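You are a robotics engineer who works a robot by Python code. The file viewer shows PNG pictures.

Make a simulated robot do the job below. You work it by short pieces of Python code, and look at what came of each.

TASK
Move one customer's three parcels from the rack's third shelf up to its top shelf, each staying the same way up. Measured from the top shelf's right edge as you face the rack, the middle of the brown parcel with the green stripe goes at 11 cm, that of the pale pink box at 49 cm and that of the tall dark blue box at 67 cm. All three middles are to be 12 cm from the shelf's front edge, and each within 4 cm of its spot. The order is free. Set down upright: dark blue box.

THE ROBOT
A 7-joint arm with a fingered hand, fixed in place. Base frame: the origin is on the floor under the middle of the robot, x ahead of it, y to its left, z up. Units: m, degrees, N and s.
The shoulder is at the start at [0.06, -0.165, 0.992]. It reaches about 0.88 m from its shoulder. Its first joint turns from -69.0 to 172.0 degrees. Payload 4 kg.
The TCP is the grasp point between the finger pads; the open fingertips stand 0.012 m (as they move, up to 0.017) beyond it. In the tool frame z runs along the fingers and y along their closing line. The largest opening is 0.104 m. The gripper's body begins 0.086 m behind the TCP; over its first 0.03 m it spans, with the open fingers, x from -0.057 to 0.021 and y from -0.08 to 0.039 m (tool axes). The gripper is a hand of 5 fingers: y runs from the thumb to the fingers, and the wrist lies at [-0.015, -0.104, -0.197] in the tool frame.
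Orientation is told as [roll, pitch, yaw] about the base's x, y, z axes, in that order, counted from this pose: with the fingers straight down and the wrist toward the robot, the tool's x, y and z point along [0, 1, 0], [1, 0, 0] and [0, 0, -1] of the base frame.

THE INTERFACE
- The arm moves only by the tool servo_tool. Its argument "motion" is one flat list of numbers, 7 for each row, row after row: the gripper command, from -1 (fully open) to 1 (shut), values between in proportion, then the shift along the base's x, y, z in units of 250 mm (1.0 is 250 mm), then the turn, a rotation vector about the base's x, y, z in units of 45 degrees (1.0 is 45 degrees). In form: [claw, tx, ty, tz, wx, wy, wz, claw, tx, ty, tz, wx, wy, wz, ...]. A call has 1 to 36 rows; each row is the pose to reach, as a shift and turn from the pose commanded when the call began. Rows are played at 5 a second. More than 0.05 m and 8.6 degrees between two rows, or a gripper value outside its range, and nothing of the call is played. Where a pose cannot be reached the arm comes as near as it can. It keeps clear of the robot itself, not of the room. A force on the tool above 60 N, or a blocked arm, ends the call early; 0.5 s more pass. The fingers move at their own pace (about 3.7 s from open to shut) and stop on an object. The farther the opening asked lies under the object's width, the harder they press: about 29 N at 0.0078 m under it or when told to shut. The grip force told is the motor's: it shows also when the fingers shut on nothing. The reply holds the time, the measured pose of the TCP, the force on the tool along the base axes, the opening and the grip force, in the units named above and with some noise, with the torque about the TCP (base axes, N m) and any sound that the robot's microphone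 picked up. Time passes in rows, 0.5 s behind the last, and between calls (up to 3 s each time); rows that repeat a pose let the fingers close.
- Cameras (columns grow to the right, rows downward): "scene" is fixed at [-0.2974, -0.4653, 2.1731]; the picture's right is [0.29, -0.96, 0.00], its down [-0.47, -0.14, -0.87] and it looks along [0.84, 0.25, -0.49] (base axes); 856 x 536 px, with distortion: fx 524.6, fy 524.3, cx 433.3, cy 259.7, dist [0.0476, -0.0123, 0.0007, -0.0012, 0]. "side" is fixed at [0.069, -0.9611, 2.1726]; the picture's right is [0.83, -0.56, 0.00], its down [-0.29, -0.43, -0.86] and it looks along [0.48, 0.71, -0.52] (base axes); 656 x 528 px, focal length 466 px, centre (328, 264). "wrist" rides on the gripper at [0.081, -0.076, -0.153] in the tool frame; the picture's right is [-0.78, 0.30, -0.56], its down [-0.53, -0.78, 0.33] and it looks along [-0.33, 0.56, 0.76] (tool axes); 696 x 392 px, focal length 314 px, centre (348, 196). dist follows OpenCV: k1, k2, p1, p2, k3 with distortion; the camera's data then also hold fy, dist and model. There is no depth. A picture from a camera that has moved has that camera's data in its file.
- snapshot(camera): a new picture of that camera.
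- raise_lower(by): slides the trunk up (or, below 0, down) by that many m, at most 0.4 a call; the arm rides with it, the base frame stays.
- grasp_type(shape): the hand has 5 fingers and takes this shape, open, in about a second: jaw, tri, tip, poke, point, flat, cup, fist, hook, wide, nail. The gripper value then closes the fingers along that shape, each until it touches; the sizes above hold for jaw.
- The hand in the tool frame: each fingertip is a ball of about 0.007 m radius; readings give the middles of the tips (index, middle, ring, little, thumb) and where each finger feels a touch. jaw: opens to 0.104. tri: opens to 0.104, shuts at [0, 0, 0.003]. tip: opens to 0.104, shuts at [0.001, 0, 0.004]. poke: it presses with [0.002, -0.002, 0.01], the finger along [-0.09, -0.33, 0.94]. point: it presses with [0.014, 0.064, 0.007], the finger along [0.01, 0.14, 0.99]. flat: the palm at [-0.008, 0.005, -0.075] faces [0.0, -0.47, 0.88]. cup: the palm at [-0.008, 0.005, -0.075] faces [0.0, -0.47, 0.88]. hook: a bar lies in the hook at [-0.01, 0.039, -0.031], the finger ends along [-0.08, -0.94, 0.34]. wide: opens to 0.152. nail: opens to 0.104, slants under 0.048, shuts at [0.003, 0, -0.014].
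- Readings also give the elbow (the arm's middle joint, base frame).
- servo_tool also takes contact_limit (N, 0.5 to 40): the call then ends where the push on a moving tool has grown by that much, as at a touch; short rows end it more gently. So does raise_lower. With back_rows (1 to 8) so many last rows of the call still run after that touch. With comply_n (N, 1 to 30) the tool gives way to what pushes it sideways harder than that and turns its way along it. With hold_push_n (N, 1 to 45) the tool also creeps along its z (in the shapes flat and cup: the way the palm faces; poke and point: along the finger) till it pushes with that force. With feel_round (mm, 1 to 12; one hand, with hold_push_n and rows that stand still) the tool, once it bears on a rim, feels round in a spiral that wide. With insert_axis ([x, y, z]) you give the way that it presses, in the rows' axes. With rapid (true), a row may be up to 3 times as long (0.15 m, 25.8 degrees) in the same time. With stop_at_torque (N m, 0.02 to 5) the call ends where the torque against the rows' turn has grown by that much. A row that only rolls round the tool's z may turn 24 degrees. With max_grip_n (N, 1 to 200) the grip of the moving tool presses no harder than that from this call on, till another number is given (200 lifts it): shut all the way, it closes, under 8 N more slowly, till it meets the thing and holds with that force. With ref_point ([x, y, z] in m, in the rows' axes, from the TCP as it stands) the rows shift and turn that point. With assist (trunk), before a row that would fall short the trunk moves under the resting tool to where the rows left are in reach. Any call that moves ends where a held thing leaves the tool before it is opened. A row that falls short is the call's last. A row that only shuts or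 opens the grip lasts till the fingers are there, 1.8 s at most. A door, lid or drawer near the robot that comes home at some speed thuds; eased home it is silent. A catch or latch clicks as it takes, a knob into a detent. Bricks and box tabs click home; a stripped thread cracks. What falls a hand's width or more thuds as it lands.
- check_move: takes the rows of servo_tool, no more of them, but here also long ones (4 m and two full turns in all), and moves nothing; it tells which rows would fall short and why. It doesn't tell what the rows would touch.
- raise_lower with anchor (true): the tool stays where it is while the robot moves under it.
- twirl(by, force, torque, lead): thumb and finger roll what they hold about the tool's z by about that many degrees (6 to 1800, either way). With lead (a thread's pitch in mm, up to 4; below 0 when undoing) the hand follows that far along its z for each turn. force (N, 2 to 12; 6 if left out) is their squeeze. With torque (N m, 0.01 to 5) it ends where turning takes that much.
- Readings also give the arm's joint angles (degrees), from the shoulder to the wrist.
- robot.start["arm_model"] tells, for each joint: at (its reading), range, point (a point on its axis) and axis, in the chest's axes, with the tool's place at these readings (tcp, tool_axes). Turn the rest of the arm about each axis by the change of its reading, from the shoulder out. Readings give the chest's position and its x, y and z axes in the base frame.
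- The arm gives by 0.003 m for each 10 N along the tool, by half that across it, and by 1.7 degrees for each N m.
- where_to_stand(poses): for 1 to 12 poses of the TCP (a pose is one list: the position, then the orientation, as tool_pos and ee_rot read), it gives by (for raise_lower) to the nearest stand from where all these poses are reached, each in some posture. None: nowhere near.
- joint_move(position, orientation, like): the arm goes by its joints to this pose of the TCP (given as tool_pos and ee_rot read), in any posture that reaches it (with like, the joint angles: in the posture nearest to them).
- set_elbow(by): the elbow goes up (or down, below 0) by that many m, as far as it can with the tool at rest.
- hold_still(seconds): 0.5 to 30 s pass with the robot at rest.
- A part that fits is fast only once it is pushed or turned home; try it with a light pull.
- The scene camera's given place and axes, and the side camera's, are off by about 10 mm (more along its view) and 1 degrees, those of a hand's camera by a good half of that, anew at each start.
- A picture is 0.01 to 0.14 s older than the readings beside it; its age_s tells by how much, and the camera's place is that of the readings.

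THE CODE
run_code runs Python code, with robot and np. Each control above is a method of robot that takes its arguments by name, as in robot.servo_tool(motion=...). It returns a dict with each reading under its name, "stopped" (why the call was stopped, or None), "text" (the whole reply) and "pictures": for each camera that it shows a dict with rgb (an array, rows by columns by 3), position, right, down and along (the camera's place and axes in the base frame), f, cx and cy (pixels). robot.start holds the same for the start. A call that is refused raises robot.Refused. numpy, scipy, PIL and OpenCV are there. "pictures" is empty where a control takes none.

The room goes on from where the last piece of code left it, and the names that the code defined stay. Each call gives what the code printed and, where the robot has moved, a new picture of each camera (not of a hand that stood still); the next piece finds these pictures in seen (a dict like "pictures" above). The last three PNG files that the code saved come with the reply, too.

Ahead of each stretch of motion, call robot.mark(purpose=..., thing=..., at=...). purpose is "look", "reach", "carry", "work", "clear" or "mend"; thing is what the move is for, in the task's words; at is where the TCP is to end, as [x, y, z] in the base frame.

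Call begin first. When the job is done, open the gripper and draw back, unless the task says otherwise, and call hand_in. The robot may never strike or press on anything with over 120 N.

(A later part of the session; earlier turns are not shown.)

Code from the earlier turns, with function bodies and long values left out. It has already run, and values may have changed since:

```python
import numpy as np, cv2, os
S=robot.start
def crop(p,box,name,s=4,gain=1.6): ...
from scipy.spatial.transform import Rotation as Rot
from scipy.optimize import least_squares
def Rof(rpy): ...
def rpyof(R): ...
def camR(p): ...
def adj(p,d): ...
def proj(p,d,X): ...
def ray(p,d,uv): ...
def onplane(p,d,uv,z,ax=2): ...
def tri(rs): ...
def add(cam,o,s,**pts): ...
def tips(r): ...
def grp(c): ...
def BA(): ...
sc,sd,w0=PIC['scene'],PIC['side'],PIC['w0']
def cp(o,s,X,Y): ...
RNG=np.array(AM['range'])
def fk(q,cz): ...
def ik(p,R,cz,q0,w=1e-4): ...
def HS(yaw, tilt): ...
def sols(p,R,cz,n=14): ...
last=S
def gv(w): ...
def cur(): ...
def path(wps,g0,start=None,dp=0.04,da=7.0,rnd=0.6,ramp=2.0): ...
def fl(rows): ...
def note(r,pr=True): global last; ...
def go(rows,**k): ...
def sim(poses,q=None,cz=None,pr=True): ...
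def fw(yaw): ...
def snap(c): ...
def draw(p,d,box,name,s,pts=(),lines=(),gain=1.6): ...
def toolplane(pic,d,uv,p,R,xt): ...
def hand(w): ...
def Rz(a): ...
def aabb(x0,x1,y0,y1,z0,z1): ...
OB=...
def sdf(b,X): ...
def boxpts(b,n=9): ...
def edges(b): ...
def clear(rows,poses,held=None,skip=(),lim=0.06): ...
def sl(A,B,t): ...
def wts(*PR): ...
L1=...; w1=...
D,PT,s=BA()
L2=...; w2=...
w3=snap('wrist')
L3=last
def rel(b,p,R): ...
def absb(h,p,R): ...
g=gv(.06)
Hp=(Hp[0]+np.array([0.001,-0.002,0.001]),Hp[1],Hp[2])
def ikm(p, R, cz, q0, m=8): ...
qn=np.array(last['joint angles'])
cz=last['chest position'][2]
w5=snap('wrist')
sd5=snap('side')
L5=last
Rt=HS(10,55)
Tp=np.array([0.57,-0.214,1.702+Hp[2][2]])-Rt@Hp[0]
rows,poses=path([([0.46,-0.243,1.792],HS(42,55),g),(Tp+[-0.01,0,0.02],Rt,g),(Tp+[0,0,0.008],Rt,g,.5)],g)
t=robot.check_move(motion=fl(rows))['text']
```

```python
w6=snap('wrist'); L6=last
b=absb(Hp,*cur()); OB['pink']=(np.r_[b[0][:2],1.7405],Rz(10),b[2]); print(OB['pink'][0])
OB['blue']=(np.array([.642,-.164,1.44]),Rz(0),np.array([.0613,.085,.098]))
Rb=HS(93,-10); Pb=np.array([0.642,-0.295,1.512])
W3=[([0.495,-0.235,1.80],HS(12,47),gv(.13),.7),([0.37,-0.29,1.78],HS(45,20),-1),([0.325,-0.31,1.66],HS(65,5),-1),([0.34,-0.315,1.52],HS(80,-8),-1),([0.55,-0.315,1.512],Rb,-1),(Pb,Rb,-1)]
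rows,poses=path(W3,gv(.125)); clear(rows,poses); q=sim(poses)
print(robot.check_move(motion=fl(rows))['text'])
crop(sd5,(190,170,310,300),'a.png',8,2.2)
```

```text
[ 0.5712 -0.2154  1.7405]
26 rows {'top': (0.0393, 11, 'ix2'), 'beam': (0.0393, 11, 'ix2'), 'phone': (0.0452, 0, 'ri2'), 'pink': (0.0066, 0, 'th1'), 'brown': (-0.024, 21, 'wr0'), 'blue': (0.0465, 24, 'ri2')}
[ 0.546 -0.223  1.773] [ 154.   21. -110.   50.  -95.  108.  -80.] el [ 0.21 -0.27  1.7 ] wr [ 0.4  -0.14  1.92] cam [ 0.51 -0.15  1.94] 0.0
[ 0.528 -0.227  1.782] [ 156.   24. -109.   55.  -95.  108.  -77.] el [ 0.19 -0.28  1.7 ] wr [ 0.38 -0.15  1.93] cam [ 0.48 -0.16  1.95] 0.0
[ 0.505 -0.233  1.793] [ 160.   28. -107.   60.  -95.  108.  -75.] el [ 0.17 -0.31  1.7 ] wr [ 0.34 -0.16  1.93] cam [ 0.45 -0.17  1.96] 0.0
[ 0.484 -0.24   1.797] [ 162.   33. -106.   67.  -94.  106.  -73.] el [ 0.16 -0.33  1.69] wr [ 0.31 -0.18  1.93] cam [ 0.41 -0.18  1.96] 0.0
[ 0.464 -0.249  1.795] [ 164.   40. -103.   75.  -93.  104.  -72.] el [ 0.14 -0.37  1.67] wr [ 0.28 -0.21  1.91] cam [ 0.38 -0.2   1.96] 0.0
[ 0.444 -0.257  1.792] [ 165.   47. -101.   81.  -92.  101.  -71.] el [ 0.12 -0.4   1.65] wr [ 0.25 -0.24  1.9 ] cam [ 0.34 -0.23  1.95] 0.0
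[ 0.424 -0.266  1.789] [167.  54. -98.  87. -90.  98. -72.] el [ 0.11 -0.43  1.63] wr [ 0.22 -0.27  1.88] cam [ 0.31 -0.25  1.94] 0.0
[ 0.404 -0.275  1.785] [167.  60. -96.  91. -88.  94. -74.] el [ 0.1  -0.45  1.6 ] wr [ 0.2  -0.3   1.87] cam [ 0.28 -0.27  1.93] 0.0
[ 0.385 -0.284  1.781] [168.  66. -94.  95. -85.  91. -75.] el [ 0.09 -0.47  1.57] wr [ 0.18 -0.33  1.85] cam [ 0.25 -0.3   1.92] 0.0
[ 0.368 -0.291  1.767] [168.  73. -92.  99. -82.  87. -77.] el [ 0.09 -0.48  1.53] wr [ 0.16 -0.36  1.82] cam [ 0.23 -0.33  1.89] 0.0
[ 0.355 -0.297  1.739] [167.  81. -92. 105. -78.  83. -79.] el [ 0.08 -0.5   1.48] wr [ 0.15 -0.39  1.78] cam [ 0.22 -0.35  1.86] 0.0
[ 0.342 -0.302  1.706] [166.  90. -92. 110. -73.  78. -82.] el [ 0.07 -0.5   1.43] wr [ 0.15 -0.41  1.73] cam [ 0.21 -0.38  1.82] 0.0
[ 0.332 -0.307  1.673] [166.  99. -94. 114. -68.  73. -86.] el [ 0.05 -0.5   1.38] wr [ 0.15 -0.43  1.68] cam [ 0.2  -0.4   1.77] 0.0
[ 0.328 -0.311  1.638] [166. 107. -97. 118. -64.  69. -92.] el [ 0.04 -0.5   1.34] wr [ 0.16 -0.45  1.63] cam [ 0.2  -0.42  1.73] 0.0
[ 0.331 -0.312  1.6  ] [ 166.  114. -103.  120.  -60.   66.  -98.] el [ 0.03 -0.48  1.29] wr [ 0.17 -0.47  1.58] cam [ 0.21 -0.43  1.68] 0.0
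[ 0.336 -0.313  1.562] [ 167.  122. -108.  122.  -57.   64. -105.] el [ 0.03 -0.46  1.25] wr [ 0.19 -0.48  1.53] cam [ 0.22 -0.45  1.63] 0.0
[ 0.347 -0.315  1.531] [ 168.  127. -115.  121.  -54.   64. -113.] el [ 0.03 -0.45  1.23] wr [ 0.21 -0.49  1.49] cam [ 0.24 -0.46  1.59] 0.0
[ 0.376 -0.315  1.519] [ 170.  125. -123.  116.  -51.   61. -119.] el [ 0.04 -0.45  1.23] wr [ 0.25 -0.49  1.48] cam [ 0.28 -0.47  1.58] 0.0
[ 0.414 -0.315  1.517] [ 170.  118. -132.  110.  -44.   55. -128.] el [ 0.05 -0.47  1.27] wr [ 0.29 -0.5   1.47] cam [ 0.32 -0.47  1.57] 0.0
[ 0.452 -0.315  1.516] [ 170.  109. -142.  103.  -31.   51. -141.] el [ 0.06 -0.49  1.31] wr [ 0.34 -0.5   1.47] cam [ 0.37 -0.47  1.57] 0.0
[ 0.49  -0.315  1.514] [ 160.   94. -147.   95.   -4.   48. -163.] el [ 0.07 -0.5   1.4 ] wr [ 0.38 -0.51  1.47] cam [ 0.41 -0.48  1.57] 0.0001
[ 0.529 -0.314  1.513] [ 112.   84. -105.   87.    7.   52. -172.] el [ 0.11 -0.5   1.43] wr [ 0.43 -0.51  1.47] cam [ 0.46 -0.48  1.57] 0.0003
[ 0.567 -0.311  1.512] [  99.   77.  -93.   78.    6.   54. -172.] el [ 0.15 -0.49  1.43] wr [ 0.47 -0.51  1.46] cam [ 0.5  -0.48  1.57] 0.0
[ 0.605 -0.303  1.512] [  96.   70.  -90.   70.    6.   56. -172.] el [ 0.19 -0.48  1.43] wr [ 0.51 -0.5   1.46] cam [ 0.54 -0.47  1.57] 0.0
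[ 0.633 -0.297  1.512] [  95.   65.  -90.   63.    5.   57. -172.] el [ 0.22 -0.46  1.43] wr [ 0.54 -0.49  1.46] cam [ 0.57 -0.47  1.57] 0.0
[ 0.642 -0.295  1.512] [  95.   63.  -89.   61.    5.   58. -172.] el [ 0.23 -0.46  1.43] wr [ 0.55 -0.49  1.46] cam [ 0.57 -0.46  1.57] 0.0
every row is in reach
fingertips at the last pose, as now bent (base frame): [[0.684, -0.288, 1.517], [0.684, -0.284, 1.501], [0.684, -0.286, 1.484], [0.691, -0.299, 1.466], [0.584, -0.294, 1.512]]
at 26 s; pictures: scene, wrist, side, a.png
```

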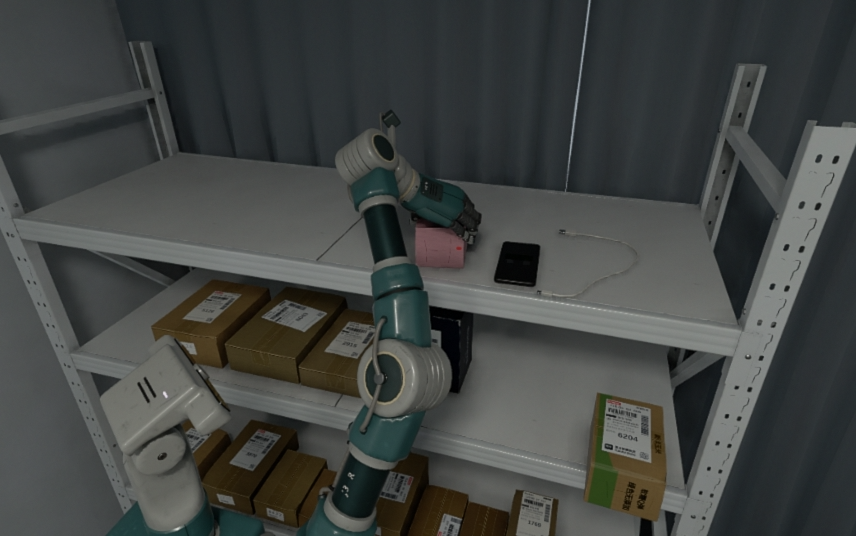

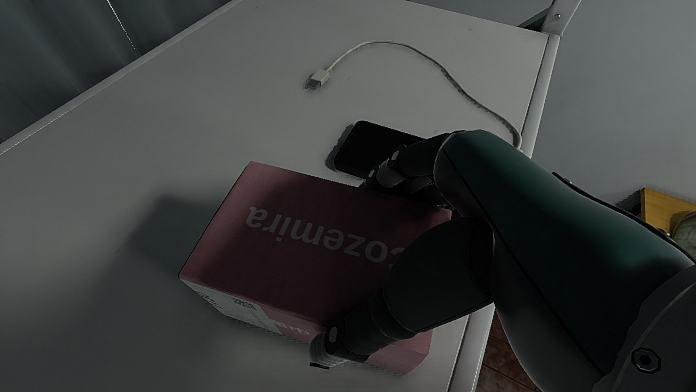

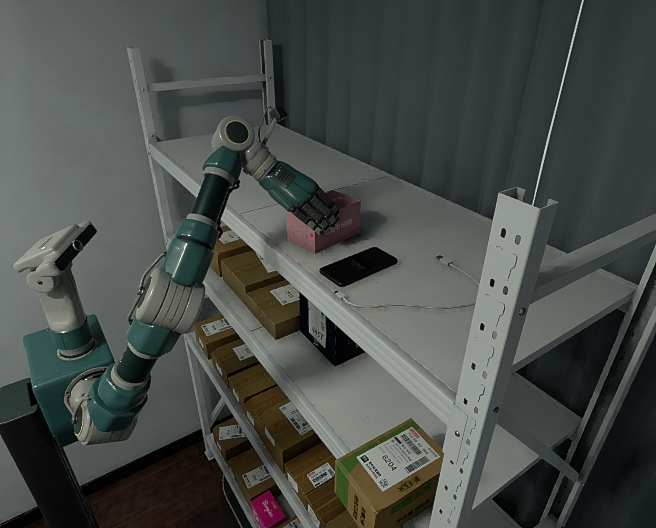

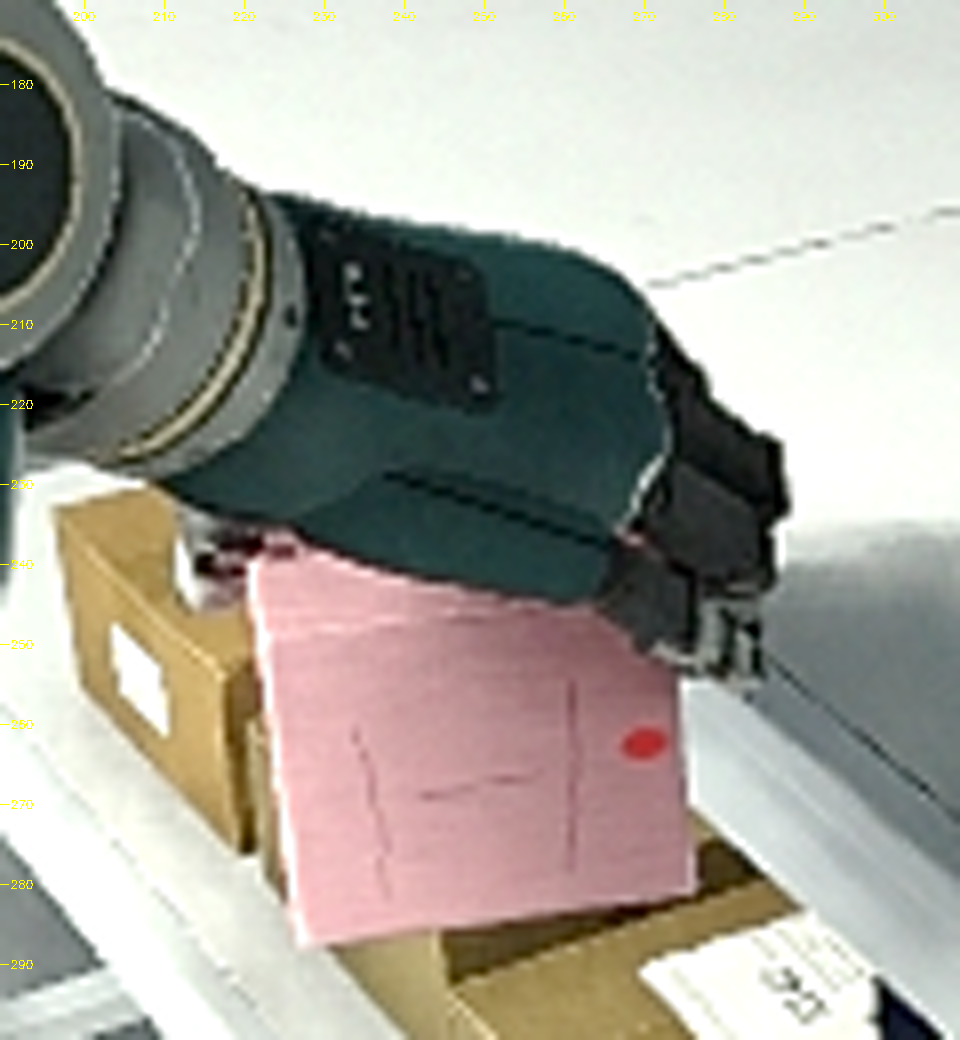

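```python
def armclear(q,cz,skip=()):
    p,R,pts=fk(q,cz); sh,el,wr=pts[1],pts[3],pts[5]
    t=np.linspace(0,1,17)[:,None]
    a6=np.cross(wr-el,pts[6]-wr); a6/=np.linalg.norm(a6)
    X=np.r_[sh+(el-sh)*t,el+(wr-el)*t,[wr+.015*a6,wr-.015*a6]]; r=np.r_[np.full(17,.055),np.interp(t[:,0],[0,.15,.4,.45,.7,.75,1],[.065,.05,.042,.03,.03,.042,.045]),.045,.045]
    d={k:(sdf(b,X)-r).min() for k,b in OB.items() if k not in skip}; k=min(d,key=d.get); return k,round(d[k],3)
def ikel(p,R,cz,q0,ez):
    def f(q):
        a,b,pts=fk(q,cz); return np.r_[a-p,0.3*Rot.from_matrix(b@R.T).as_rotvec(),0.05*(pts[3,2]-ez)]
    s=least_squares(f,np.clip(q0,RNG[:,0]+.01,RNG[:,1]-.01),bounds=(RNG[:,0],RNG[:,1]),max_nfev=100); return s.x,np.linalg.norm(s.fun[:6])
Gb=np.array([0.636,-0.239,1.512])
for cz in (1.2,1.27,1.34,1.413):
  for ez in (1.28,1.33,1.38,1.43):
    q,e=ikel(Gb,Rb,cz,np.array([95,46,-40,59,-66,71,-131.]),ez); print(cz,ez,q.round(0),round(e,4),fk(q,cz)[2][3].round(2),armclear(q,cz))
```

```text
1.2 1.28 [ 108.   50.  -67.   51.  -29.   58. -137.] 0.0 [ 0.28 -0.41  1.28] ('s3', np.float64(0.016))
1.2 1.33 [ 125.   51. -105.   51.    2.   56. -150.] 0.0 [ 0.25 -0.41  1.33] ('s3', np.float64(0.041))
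1.2 1.38 [ 139.   45. -139.   51.   33.   59. -163.] 0.0 [ 0.23 -0.39  1.38] ('brown', np.float64(0.054))
1.2 1.43 [ 142.   43. -147.   51.   41.   61. -166.] 0.0 [ 0.23 -0.39  1.39] ('brown', np.float64(0.054))
1.27 1.28 [  89.   52.  -47.   62.  -40.   57. -135.] 0.0 [ 0.28 -0.43  1.28] ('s3', np.float64(0.016))
1.27 1.33 [ 106.   58.  -80.   62.  -13.   51. -148.] 0.0 [ 0.25 -0.44  1.33] ('s3', np.float64(0.041))
1.27 1.38 [ 124.   56. -113.   62.   12.   51. -162.] 0.0 [ 0.23 -0.44  1.38] ('brown', np.float64(0.053))
1.27 1.43 [ 136.   52. -136.   62.   32.   54. -172.] 0.0 [ 0.22 -0.42  1.42] ('brown', np.float64(0.055))
1.34 1.28 [  70.   50.  -26.   69.  -51.   58. -135.] 0.0 [ 0.28 -0.42  1.28] ('s3', np.float64(0.016))
1.34 1.33 [  83.   59.  -55.   69.  -26.   50. -147.] 0.0 [ 0.25 -0.45  1.33] ('s3', np.float64(0.041))
1.34 1.38 [ 102.   62.  -87.   69.   -2.   48. -161.] 0.0 [ 0.23 -0.46  1.38] ('brown', np.float64(0.046))
1.34 1.43 [ 119.   61. -113.   69.   17.   49. -172.] 0.0 [ 0.22 -0.45  1.42] ('brown', np.float64(0.051))
1.413 1.28 [  55.   40.   -5.   73.  -65.   65. -136.] 0.0 [ 0.28 -0.38  1.28] ('s3', np.float64(0.015))
1.413 1.33 [  61.   54.  -31.   73.  -39.   53. -147.] 0.0 [ 0.25 -0.43  1.33] ('s3', np.float64(0.041))
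1.413 1.38 [  75.   62.  -58.   73.  -16.   48. -160.] 0.0 [ 0.23 -0.46  1.38] ('brown', np.float64(0.046))
1.413 1.43 [  93.   64.  -86.   73.    4.   47. -172.] 0.0 [ 0.22 -0.46  1.43] ('brown', np.float64(0.045))
at 26 s; pictures: none, as the robot has not moved
```

```python
W3=[([0.495,-0.235,1.80],HS(12,47),gv(.13),.7),([0.37,-0.275,1.785],HS(48,18),-1),([0.33,-0.28,1.728],HS(70,0),-1)]
rows,poses=path(W3,gv(.125)); clear(rows,poses); q=sim(poses,pr=False); print(q)
Pb=np.array([0.642,-0.272,1.512])
W4=[([0.52,-0.283,1.516],HS(80,-3),-1),(Pb,Rb,-1)]
r2,p2=path(W4,-1,start=(np.array([0.33,-0.28,1.518]),HS(70,0))); clear(r2,p2)
for pp in p2:
    q=sim([pp],q,1.203,False); print(q.round(0),fk(q,1.203)[2][3].round(2),armclear(q,1.203))
op=np.array([[gv(.125),0,0,0,0,0,0]])
rows=np.r_[op,rows]
t=robot.check_move(motion=fl(rows))['text']; print(t)
if t.startswith('every'):
    robot.mark(purpose="clear",thing="pale pink box",at=[0.33,-0.28,1.728])
    go(rows)
    w7=snap('wrist'); sd7=snap('side'); sc7=snap('scene'); L7=last
    if not last['stopped'] and tips(last)[:,0].max()<0.42:
        robot.mark(purpose="reach",thing="tall dark blue box",at=[float(x) for x in Gb])
        note(robot.raise_lower(by=-0.21))
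    draw(sd7,D[1],(150,180,320,350),'a.png',6,tips(L7),gain=2.2)
```

```text
15 rows {'top': (0.04, 12, 'ri2'), 'beam': (0.04, 12, 'ri2'), 'phone': (0.0453, 0, 'ri2'), 'pink': (0.0067, 0, 'th1')}
[162.3844  92.5052 -91.6748 109.542  -61.0375  64.9234 -85.1719]
10 rows {'beam': (0.0475, 6, 'cam0'), 'brown': (0.0108, 9, 'wr0'), 'blue': (0.0246, 8, 'ri2')}
[161.  92. -93. 109. -60.  63. -87.] [ 0.06 -0.5   1.21] ('brown', np.float64(0.185))
[159.  90. -95. 106. -58.  59. -91.] [ 0.07 -0.5   1.22] ('brown', np.float64(0.153))
[155.  87. -99. 101. -54.  54. -98.] [ 0.08 -0.5   1.24] ('brown', np.float64(0.111))
[ 150.   83. -100.   96.  -48.   49. -106.] [ 0.09 -0.5   1.25] ('brown', np.float64(0.074))
[ 144.   78. -101.   89.  -40.   47. -115.] [ 0.11 -0.49  1.27] ('brown', np.float64(0.044))
[ 138.   73.  -99.   81.  -31.   47. -125.] [ 0.14 -0.48  1.29] ('brown', np.float64(0.031))
[ 130.   67.  -96.   71.  -22.   49. -134.] [ 0.18 -0.47  1.3 ] ('brown', np.float64(0.022))
[ 123.   59.  -92.   59.  -15.   54. -141.] [ 0.22 -0.45  1.31] ('brown', np.float64(0.021))
[ 119.   52.  -90.   47.  -11.   61. -145.] [ 0.26 -0.42  1.31] ('brown', np.float64(0.02))
[ 117.   49.  -89.   42.  -10.   63. -147.] [ 0.27 -0.41  1.31] ('brown', np.float64(0.02))
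every row is in reach
fingertips at the last pose, as now bent (base frame): [[0.371, -0.289, 1.733], [0.372, -0.289, 1.716], [0.37, -0.293, 1.7], [0.37, -0.31, 1.684], [0.276, -0.257, 1.728]]
time: 31.1
tool_pos: [0.3284, -0.2793, 1.7256]
ee_rot: [90.4, 0.1, -20.2]
contact_force: [-0.3, 0.3, -0.5]
torque: [0.0, -0.03, -0.03]
grip_width: 0.1516
grip_force: 0.1
shape: wide
fingertips: [[0.0062, 0.0836, -0.0137], [-0.0107, 0.083, -0.0135], [-0.0277, 0.0835, -0.0168], [-0.0467, 0.0783, -0.0378], [0.0002, -0.0834, -0.015]]
joint angles: [139.5, 92.3, -68.7, 111.0, -61.1, 63.7, -83.4]
elbow: [0.0579, -0.5051, 1.4219]
joints allow a turn about the tool's z of: [300.0, -60.0]
trunk travel left (down, up): [-0.907, 0.003]
chest position: [0.0007, -0.0046, 1.4123]
chest axes: [[1.0, 0.0, -0.0005], [0.0, 1.0, 0.004], [0.0005, -0.004, 1.0]]
time: 34.3
tool_pos: [0.3286, -0.2793, 1.5184]
ee_rot: [90.4, 0.1, -20.2]
contact_force: [-0.3, 0.1, -0.2]
torque: [-0.01, -0.01, -0.05]
grip_width: 0.1516
grip_force: 0.1
shape: wide
fingertips: [[0.0062, 0.0836, -0.0137], [-0.0107, 0.083, -0.0135], [-0.0277, 0.0835, -0.0168], [-0.0467, 0.0783, -0.0378], [0.0002, -0.0834, -0.015]]
joint angles: [143.3, 92.2, -72.4, 110.9, -61.2, 63.9, -83.5]
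elbow: [0.0617, -0.5068, 1.2105]
trunk travel left (down, up): [-0.697, 0.213]
chest position: [0.0014, -0.0046, 1.2034]
chest axes: [[1.0, 0.0, -0.0006], [0.0, 1.0, 0.0039], [0.0006, -0.0039, 1.0]]
at 34 s; pictures: scene, wrist, side, a.png
```

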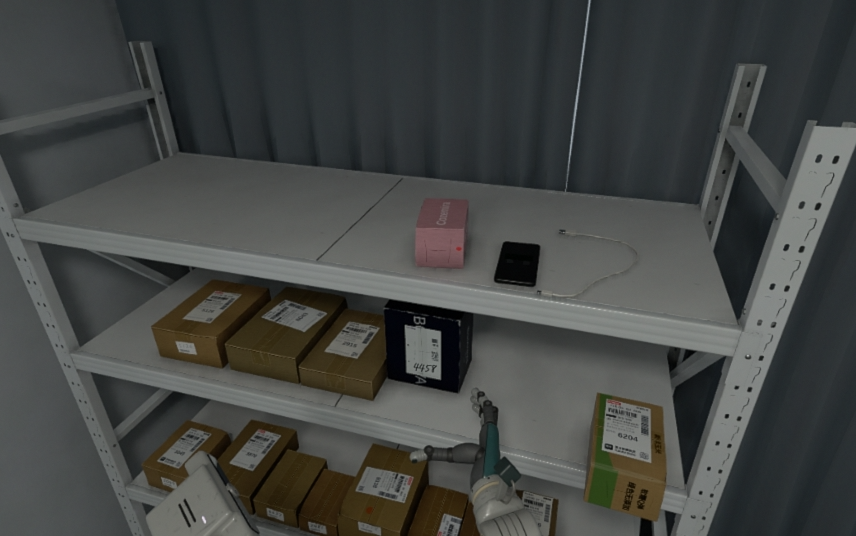

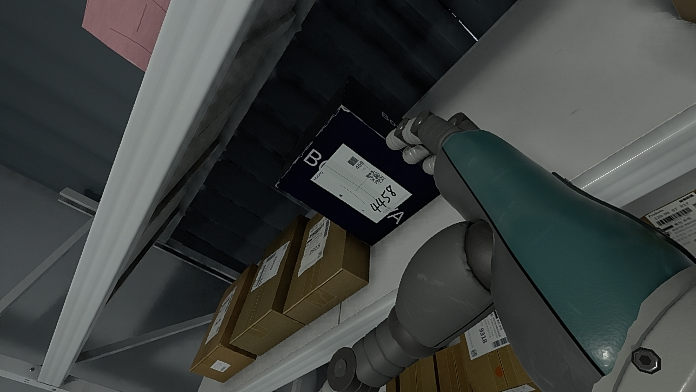

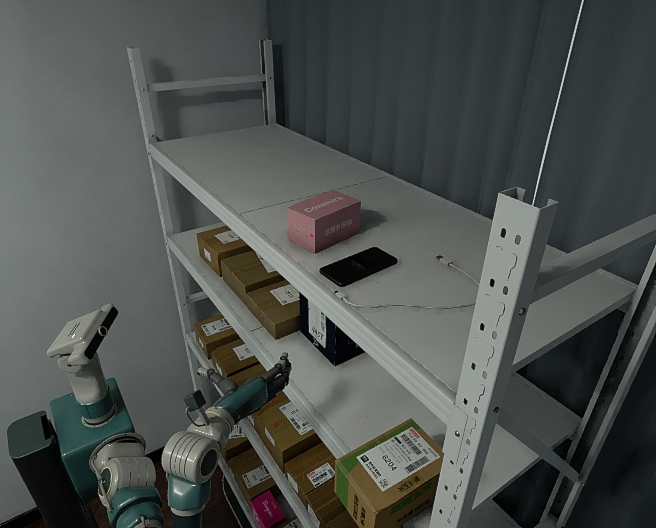

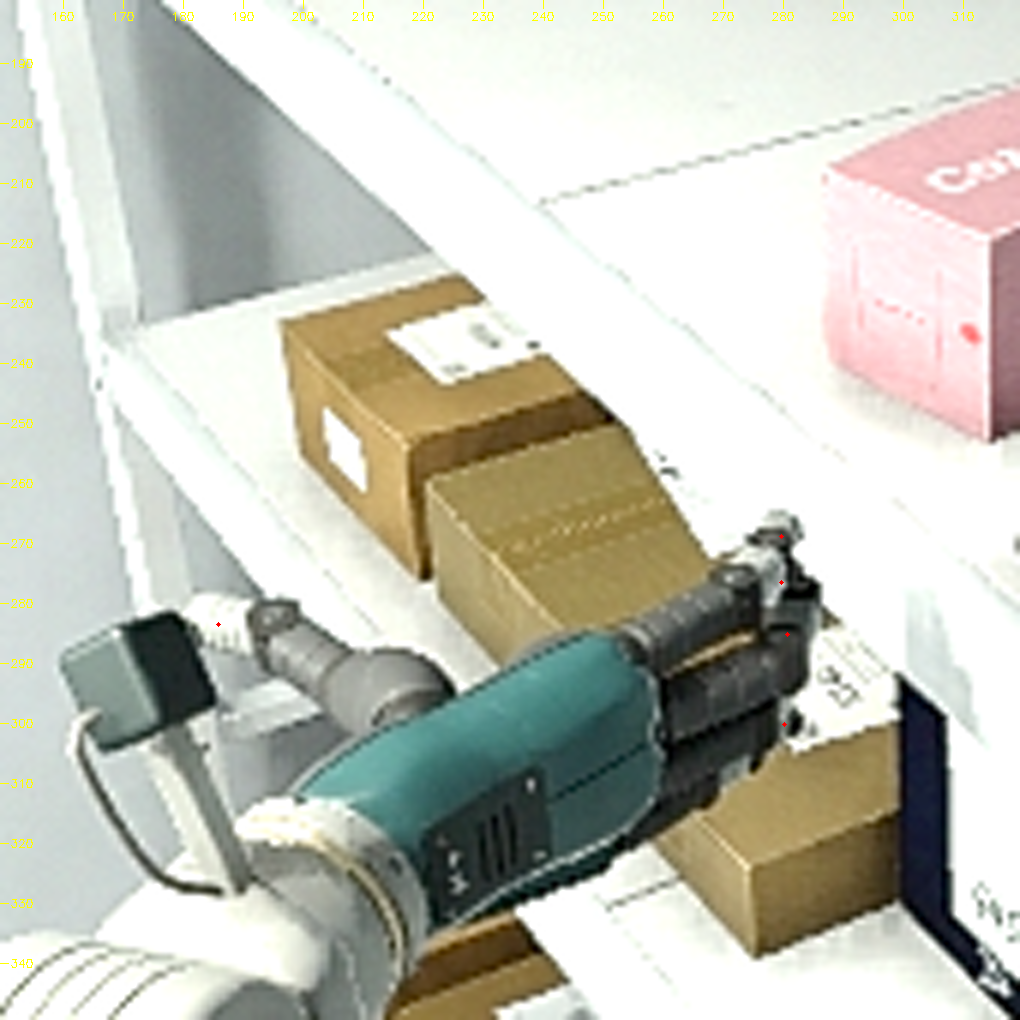

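```python
w8=snap('wrist'); sd8=snap('side'); sc8=snap('scene'); L8=last
uv=proj(sc7,D[0],tips(L7)); print(uv)
x0,y0=int(uv[:,0].min()-20),int(uv[:,1].min()-20); print(x0,y0)
draw(sc7,D[0],(x0,y0,x0+140,y0+130),'a.png',8,tips(L7),gain=2.2)
draw(sc8,D[0],(400,380,530,490),'b.png',9,tips(L8),gain=2)
draw(w8,D[2],(0,0,696,392),'c.png',2,tips(L8),edges(OB['blue']),gain=2.5)
```

```text
[[478.8567 291.0535]
 [478.0887 300.2169]
 [479.5518 309.7078]
 [488.4221 325.6826]
 [412.2227 347.5357]]
392 271
at 34 s; pictures: a.png, b.png, c.png
```

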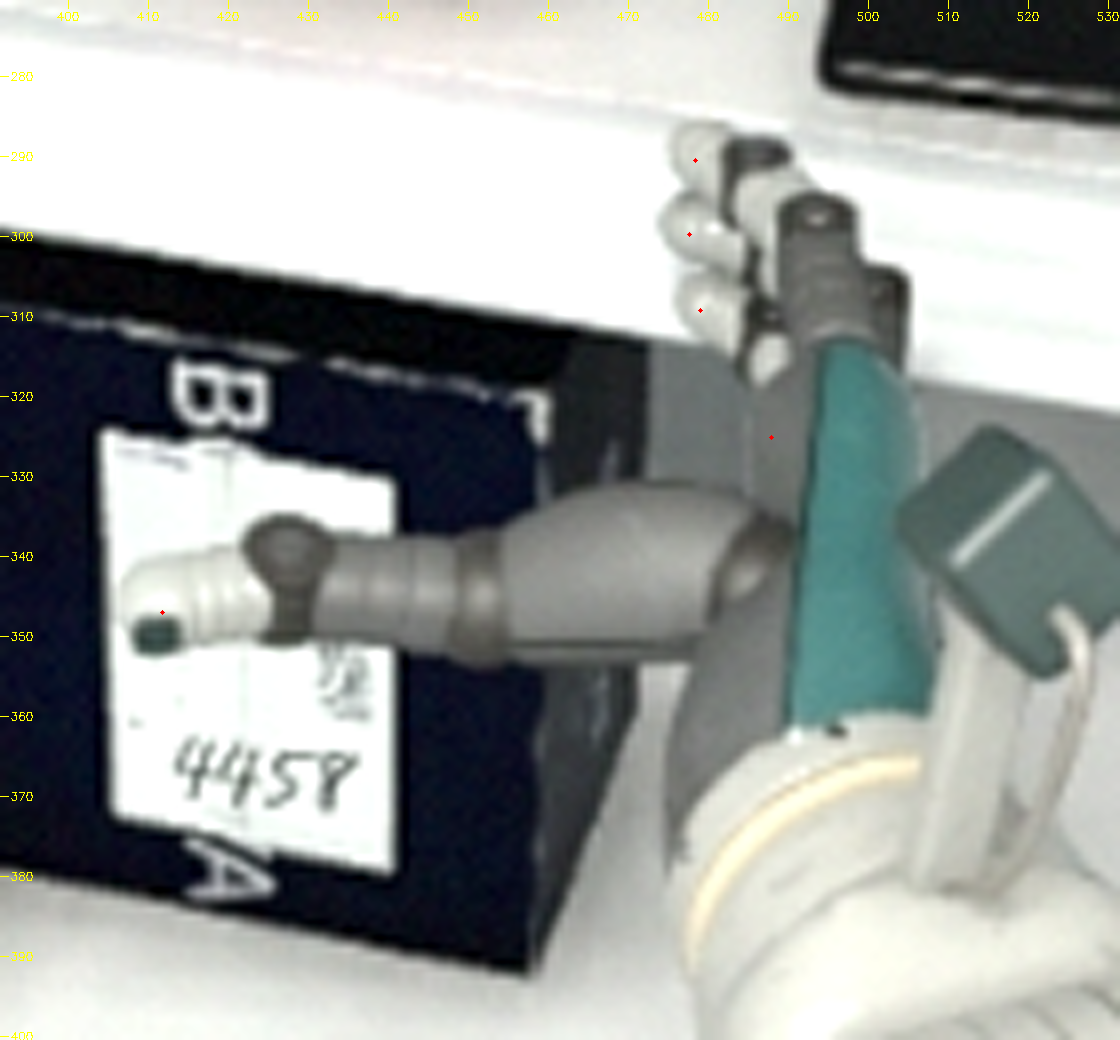

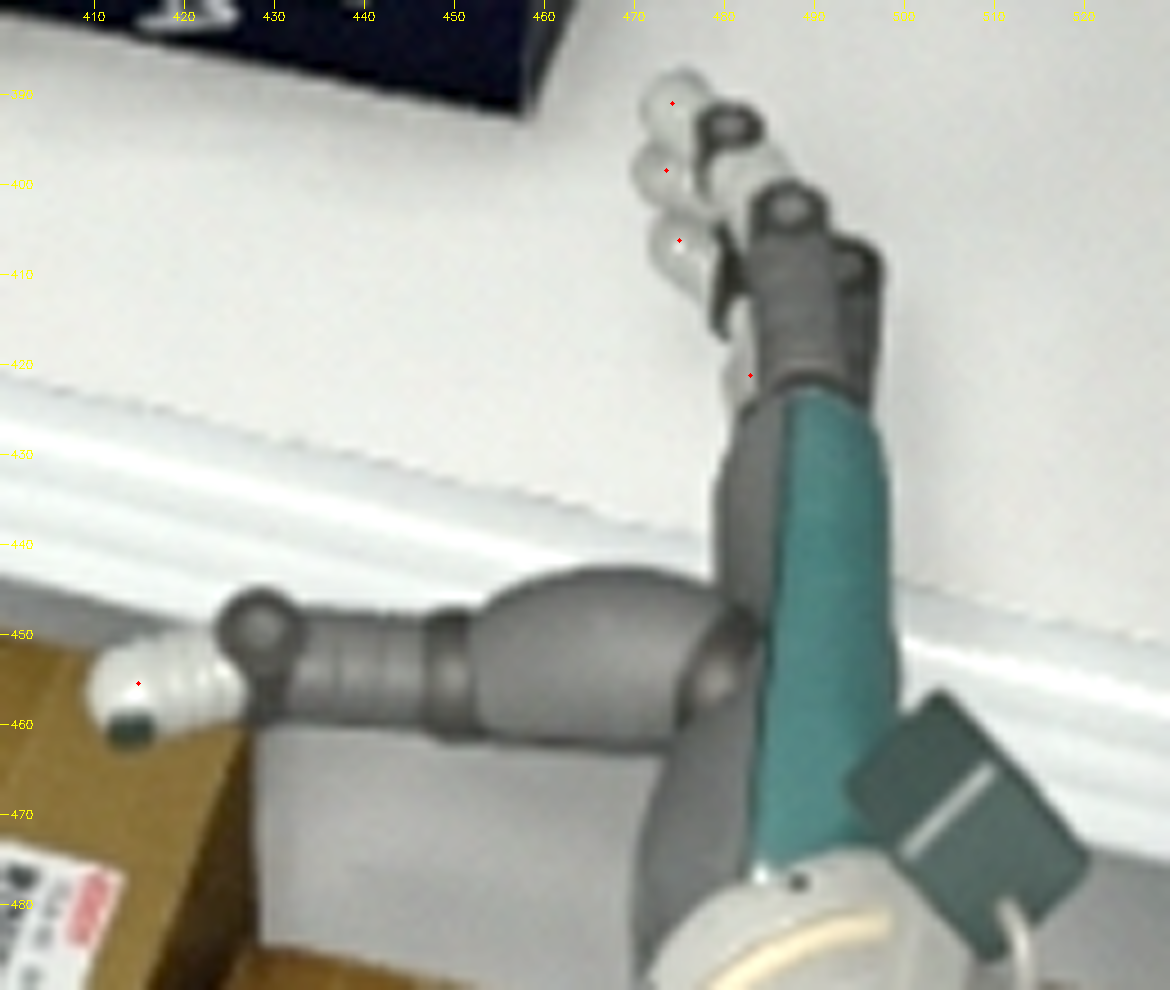

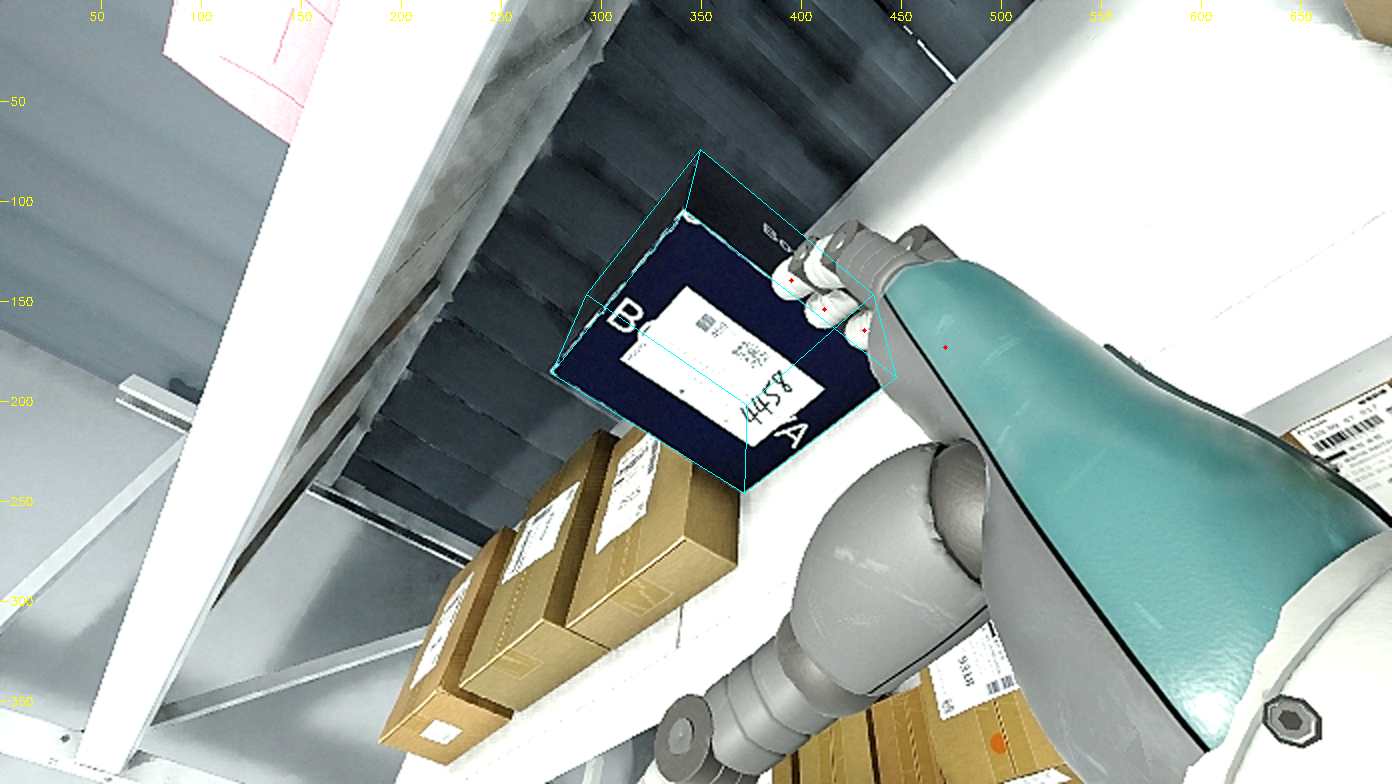

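```python
p,R=cur()
for n,q,xt in [('ixDIP',(730,124),.0135),('ixPIP',(789,207),.014),('miPIP',(850,265),-.003),('thIP',(260,630),.009),('thMCP',(447,675),0),('ixtip',(678,103),.006),('thtip',(135,688),0),('cam',(968,825),.086)]:
    print(n,toolplane(sc8,D[0],cp((400,380),9,*q),p,R,xt))
Pb=np.array([0.641,-0.268,1.514])
W4=[([0.52,-0.280,1.519],HS(80,-3),-1),(Pb,Rb,-1)]
rows,poses=path(W4,-1); clear(rows,poses)
q=np.array(last['joint angles'])
for pp in poses:
    q=sim([pp],q,1.203,False)
print(q.round(0),fk(q,1.203)[2][3].round(2),armclear(q,1.203),armclear(q,1.203,('brown',)))
t=robot.check_move(motion=fl(rows))['text']; print(t)
if t.startswith('every'):
    robot.mark(purpose="reach",thing="tall dark blue box",at=[float(x) for x in Gb])
    go(rows)
    w9=snap('wrist'); sd9=snap('side'); sc9=snap('scene'); L9=last
    draw(w9,D[2],(0,0,696,392),'a.png',2,tips(L9),edges(OB['blue']),gain=3)
    draw(sc9,D[0],(370,285,600,460),'b.png',5,tips(L9),edges(OB['blue']),gain=2)
```

```text
ixDIP [ 0.0135  0.0787 -0.0298]
ixPIP [ 0.014   0.0664 -0.0507]
miPIP [-0.003   0.0761 -0.0592]
thIP [ 0.009  -0.0681 -0.0294]
thMCP [ 0.     -0.0501 -0.0557]
ixtip [ 0.006   0.0844 -0.0145]
thtip [ 0.     -0.0844 -0.015 ]
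cam [ 0.086  -0.0877 -0.1727]
10 rows {'beam': (0.0447, 6, 'cam0'), 'brown': (0.0152, 9, 'wr0'), 'blue': (0.0206, 8, 'ri2')}
[ 111.   49.  -73.   43.  -23.   64. -141.] [ 0.28 -0.41  1.3 ] ('s3', np.float64(0.022)) ('s3', np.float64(0.022))
every row is in reach
fingertips at the last pose, as now bent (base frame): [[0.724, -0.278, 1.516], [0.724, -0.274, 1.499], [0.724, -0.275, 1.482], [0.72, -0.293, 1.461], [0.558, -0.287, 1.51]]
time: 36.7
tool_pos: [0.6403, -0.2663, 1.5135]
ee_rot: [99.9, 0.1, 3.2]
contact_force: [0.0, 0.1, 0.2]
torque: [-0.03, 0.0, -0.03]
grip_width: 0.1516
grip_force: 0.1
shape: wide
fingertips: [[0.0062, 0.0836, -0.0137], [-0.0107, 0.083, -0.0135], [-0.0277, 0.0835, -0.0168], [-0.0467, 0.0783, -0.0378], [0.0002, -0.0834, -0.015]]
joint angles: [111.6, 49.1, -72.5, 44.8, -24.4, 62.9, -140.1]
elbow: [0.2769, -0.4098, 1.2964]
joints allow a turn about the tool's z of: [30.0, -30.0]
trunk travel left (down, up): [-0.697, 0.213]
chest position: [0.0034, -0.003, 1.2022]
chest axes: [[1.0, -0.0001, -0.0027], [0.0001, 1.0, 0.0036], [0.0027, -0.0036, 1.0]]
at 37 s; pictures: scene, wrist, side, a.png, b.png
```

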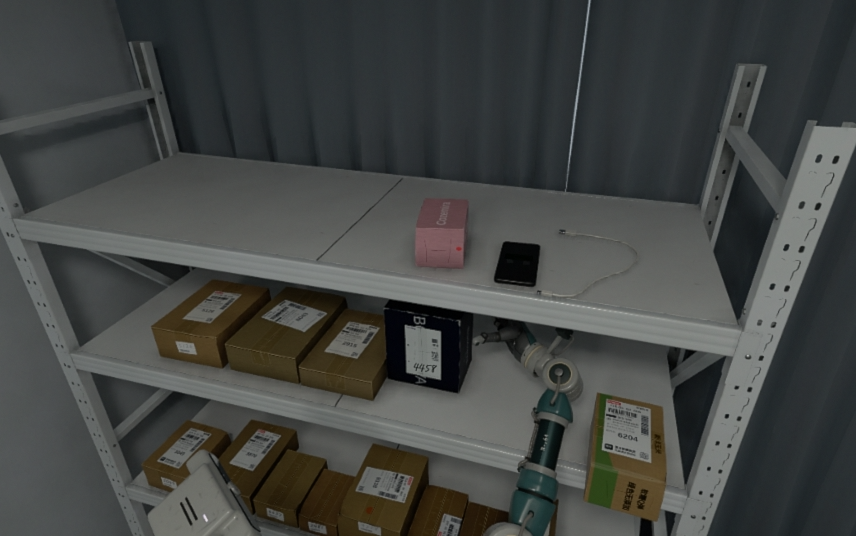

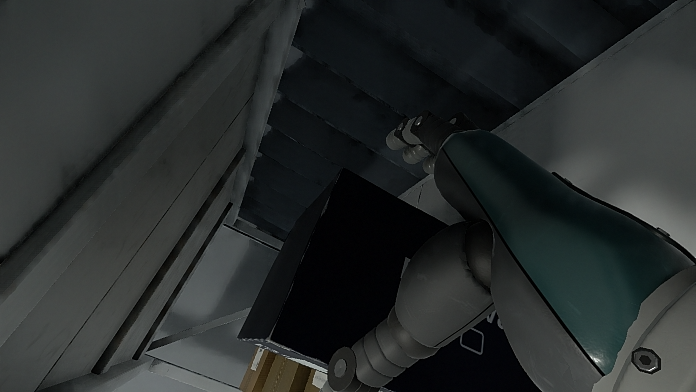

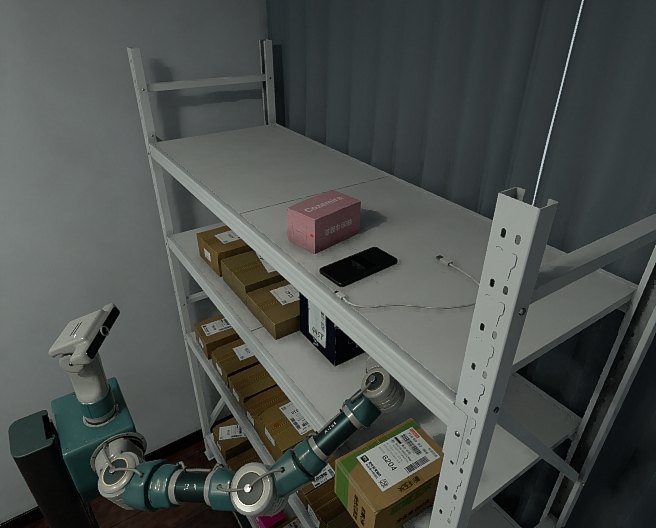

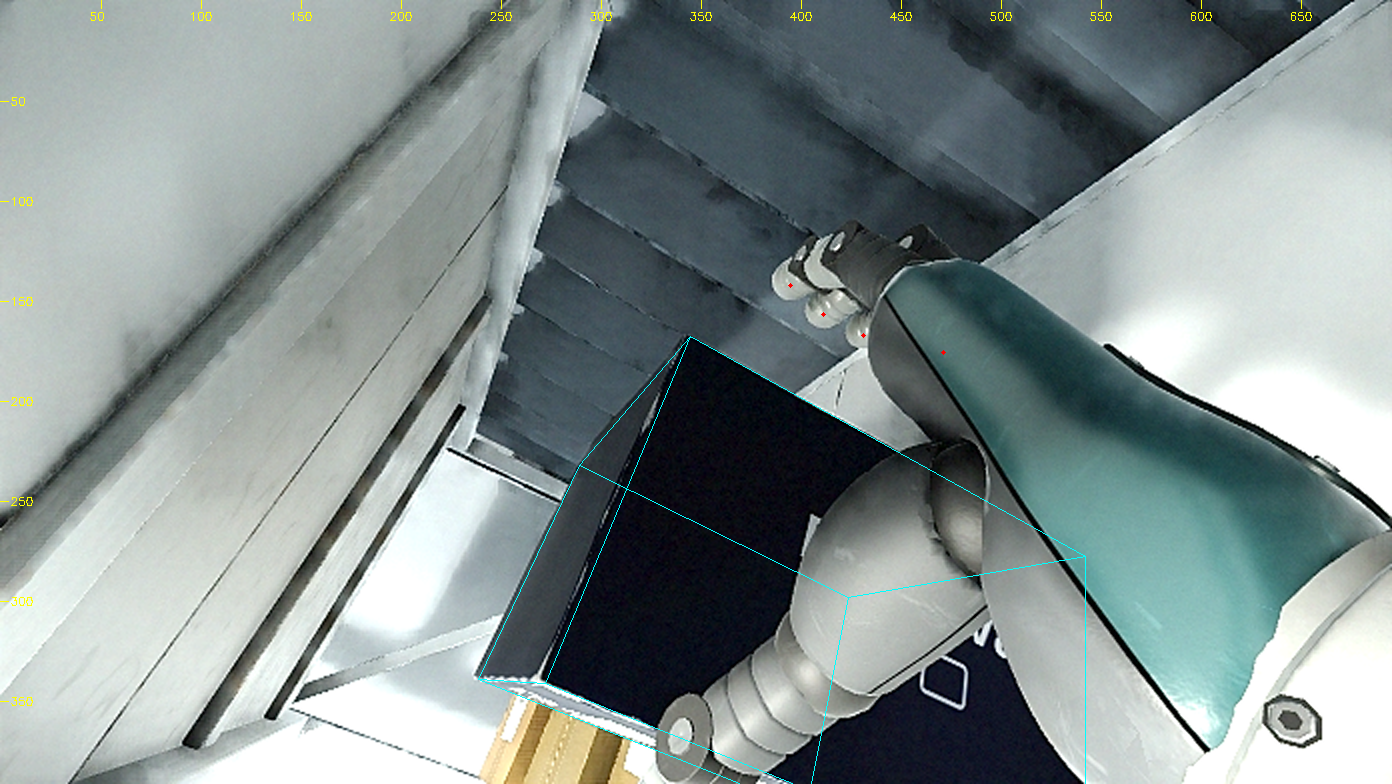

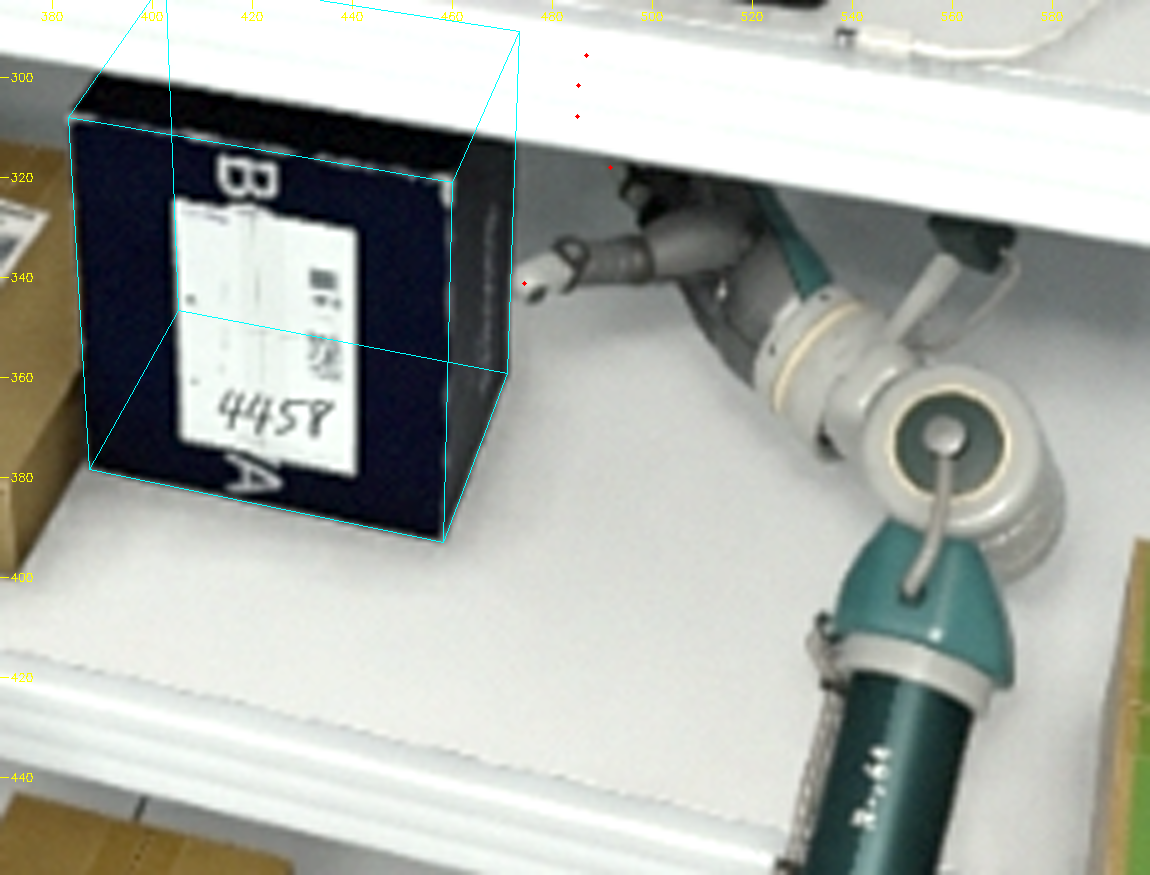

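```python
def tray(pic,d,uv,L):
    p,R=np.array(L['tool_pos']),Rof(L['ee_rot']); c,v=ray(pic,d,uv); return R.T@(c-p),R.T@v
# mean wrist camera in the tool frame
WS=[(w0,S),(w1,L1),(w2,L2),(w3,L3),(w5,L5),(w6,L6),(w7,L7),(w8,L8),(w9,L9)]
WT=dict(f=w0['f'],cx=w0['cx'],cy=w0['cy'])
for k in ('right','down','along'): WT[k]=np.mean([Rof(L['ee_rot']).T@w[k] for w,L in WS],0)
pp=np.array([Rof(L['ee_rot']).T@(w['position']-L['tool_pos']) for w,L in WS]); WT['position']=pp.mean(0); print(pp.mean(0),pp.std(0))
XP={}
for n,a,b in [('ixDIP',(730,124),(801,254)),('ixPIP',(789,207),(838,242)),('miPIP',(850,265),(907,243)),('thIP',(260,630),(680,735))]:
    X=tri([tray(sc8,D[0],cp((400,380),9,*a),L8),ray(WT,D[2],cp((0,0),2,*b))]); XP[n]=X; print(n,X)
for lab,dd in [('0.12',dict(ixPIP=(803,288),ixDIP=(765,307),thIP=(668,735))),('0.09',dict(ixPIP=(791,309),ixDIP=(743,347),thIP=(666,665))),('jaw',dict(ixPIP=(791,318),ixDIP=(753,338),thIP=(669,672)))]:
    for n,b in dd.items(): print(lab,n,onplane(WT,D[2],cp((0,0),2,*b),XP[n][0],0))
print('TBR',tri([ray(w9,D[2],(689/2,337/2)),ray(w8,D[2],(701/2,151/2))]),onplane(w9,D[2],(689/2,337/2),-.2495,1))
print('TFR',tri([ray(w9,D[2],(541/2,680/2)),ray(w8,D[2],(683/2,213/2)),ray(w0,D[2],(657,42.5))]))
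```

```text
[ 0.0817 -0.0771 -0.1531] [0.0008 0.0006 0.0009]
ixDIP [ 0.0158  0.0764 -0.031 ]
ixPIP [ 0.0183  0.0625 -0.0529]
miPIP [ 0.0002  0.0731 -0.0606]
thIP [ 0.007  -0.0653 -0.0274]
0.12 ixPIP [ 0.0183  0.051  -0.0418]
0.12 ixDIP [ 0.0158  0.0596 -0.0189]
0.12 thIP [ 0.007  -0.0646 -0.0211]
0.09 ixPIP [ 0.0183  0.0444 -0.0387]
0.09 ixDIP [ 0.0158  0.0451 -0.0132]
0.09 thIP [ 0.007  -0.0499 -0.0113]
jaw ixPIP [ 0.0183  0.04   -0.0401]
jaw ixDIP [ 0.0158  0.0465 -0.0177]
jaw thIP [ 0.007  -0.0515 -0.0136]
TBR [ 0.7035 -0.248   1.5375] [ 0.7024 -0.2495  1.5385]
TFR [ 0.5806 -0.2468  1.5383]
at 37 s; pictures: none, as the robot has not moved
```

```python
Gb=np.array([0.640,-0.2325,1.514])
rows,poses=path([(Gb,Rb,-1)],-1,dp=0.015)
cl=np.repeat(rows[-1:],3,0); cl[:,0]=gv(.08)
go(np.r_[rows,cl],max_grip_n=200)
w10=snap('wrist'); sc10=snap('scene'); L10=last
draw(w10,D[2],(0,0,696,392),'a.png',2,tips(last),edges(OB['blue']),gain=3)
draw(sc10,D[0],(370,285,530,420),'b.png',7,tips(last),edges(OB['blue']),gain=2)
```

```text
time: 39.8
tool_pos: [0.64, -0.2357, 1.5124]
ee_rot: [100.0, -0.5, 3.2]
contact_force: [-1.3, -2.4, 0.5]
mean force: [-0.28, -2.56, 0.05]
torque: [-0.05, -0.28, 0.09]
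grip_width: 0.1226
grip_force: 11.0
shape: wide
fingertips: [[0.0059, 0.0666, -0.0029], [-0.0108, 0.0669, -0.0014], [-0.0277, 0.0659, -0.0028], [-0.0436, 0.0641, -0.024], [0.0004, -0.0712, -0.0038]]
touch: [[0.0072, 0.0604, -0.0139], [-0.0112, 0.0613, 0.0002], [-0.0282, 0.0609, -0.0029], [-0.0439, 0.0599, -0.0233], [0.001, -0.0652, -0.0061]]
joint angles: [110.2, 49.9, -72.0, 52.5, -25.1, 56.3, -138.5]
elbow: [0.2766, -0.4133, 1.2894]
joints allow a turn about the tool's z of: [40.0, -30.0]
trunk travel left (down, up): [-0.697, 0.213]
chest position: [0.0031, -0.0052, 1.2023]
chest axes: [[1.0, -0.0002, -0.0026], [0.0002, 1.0, 0.0045], [0.0026, -0.0045, 1.0]]
at 40 s; pictures: scene, wrist, side, a.png, b.png
```

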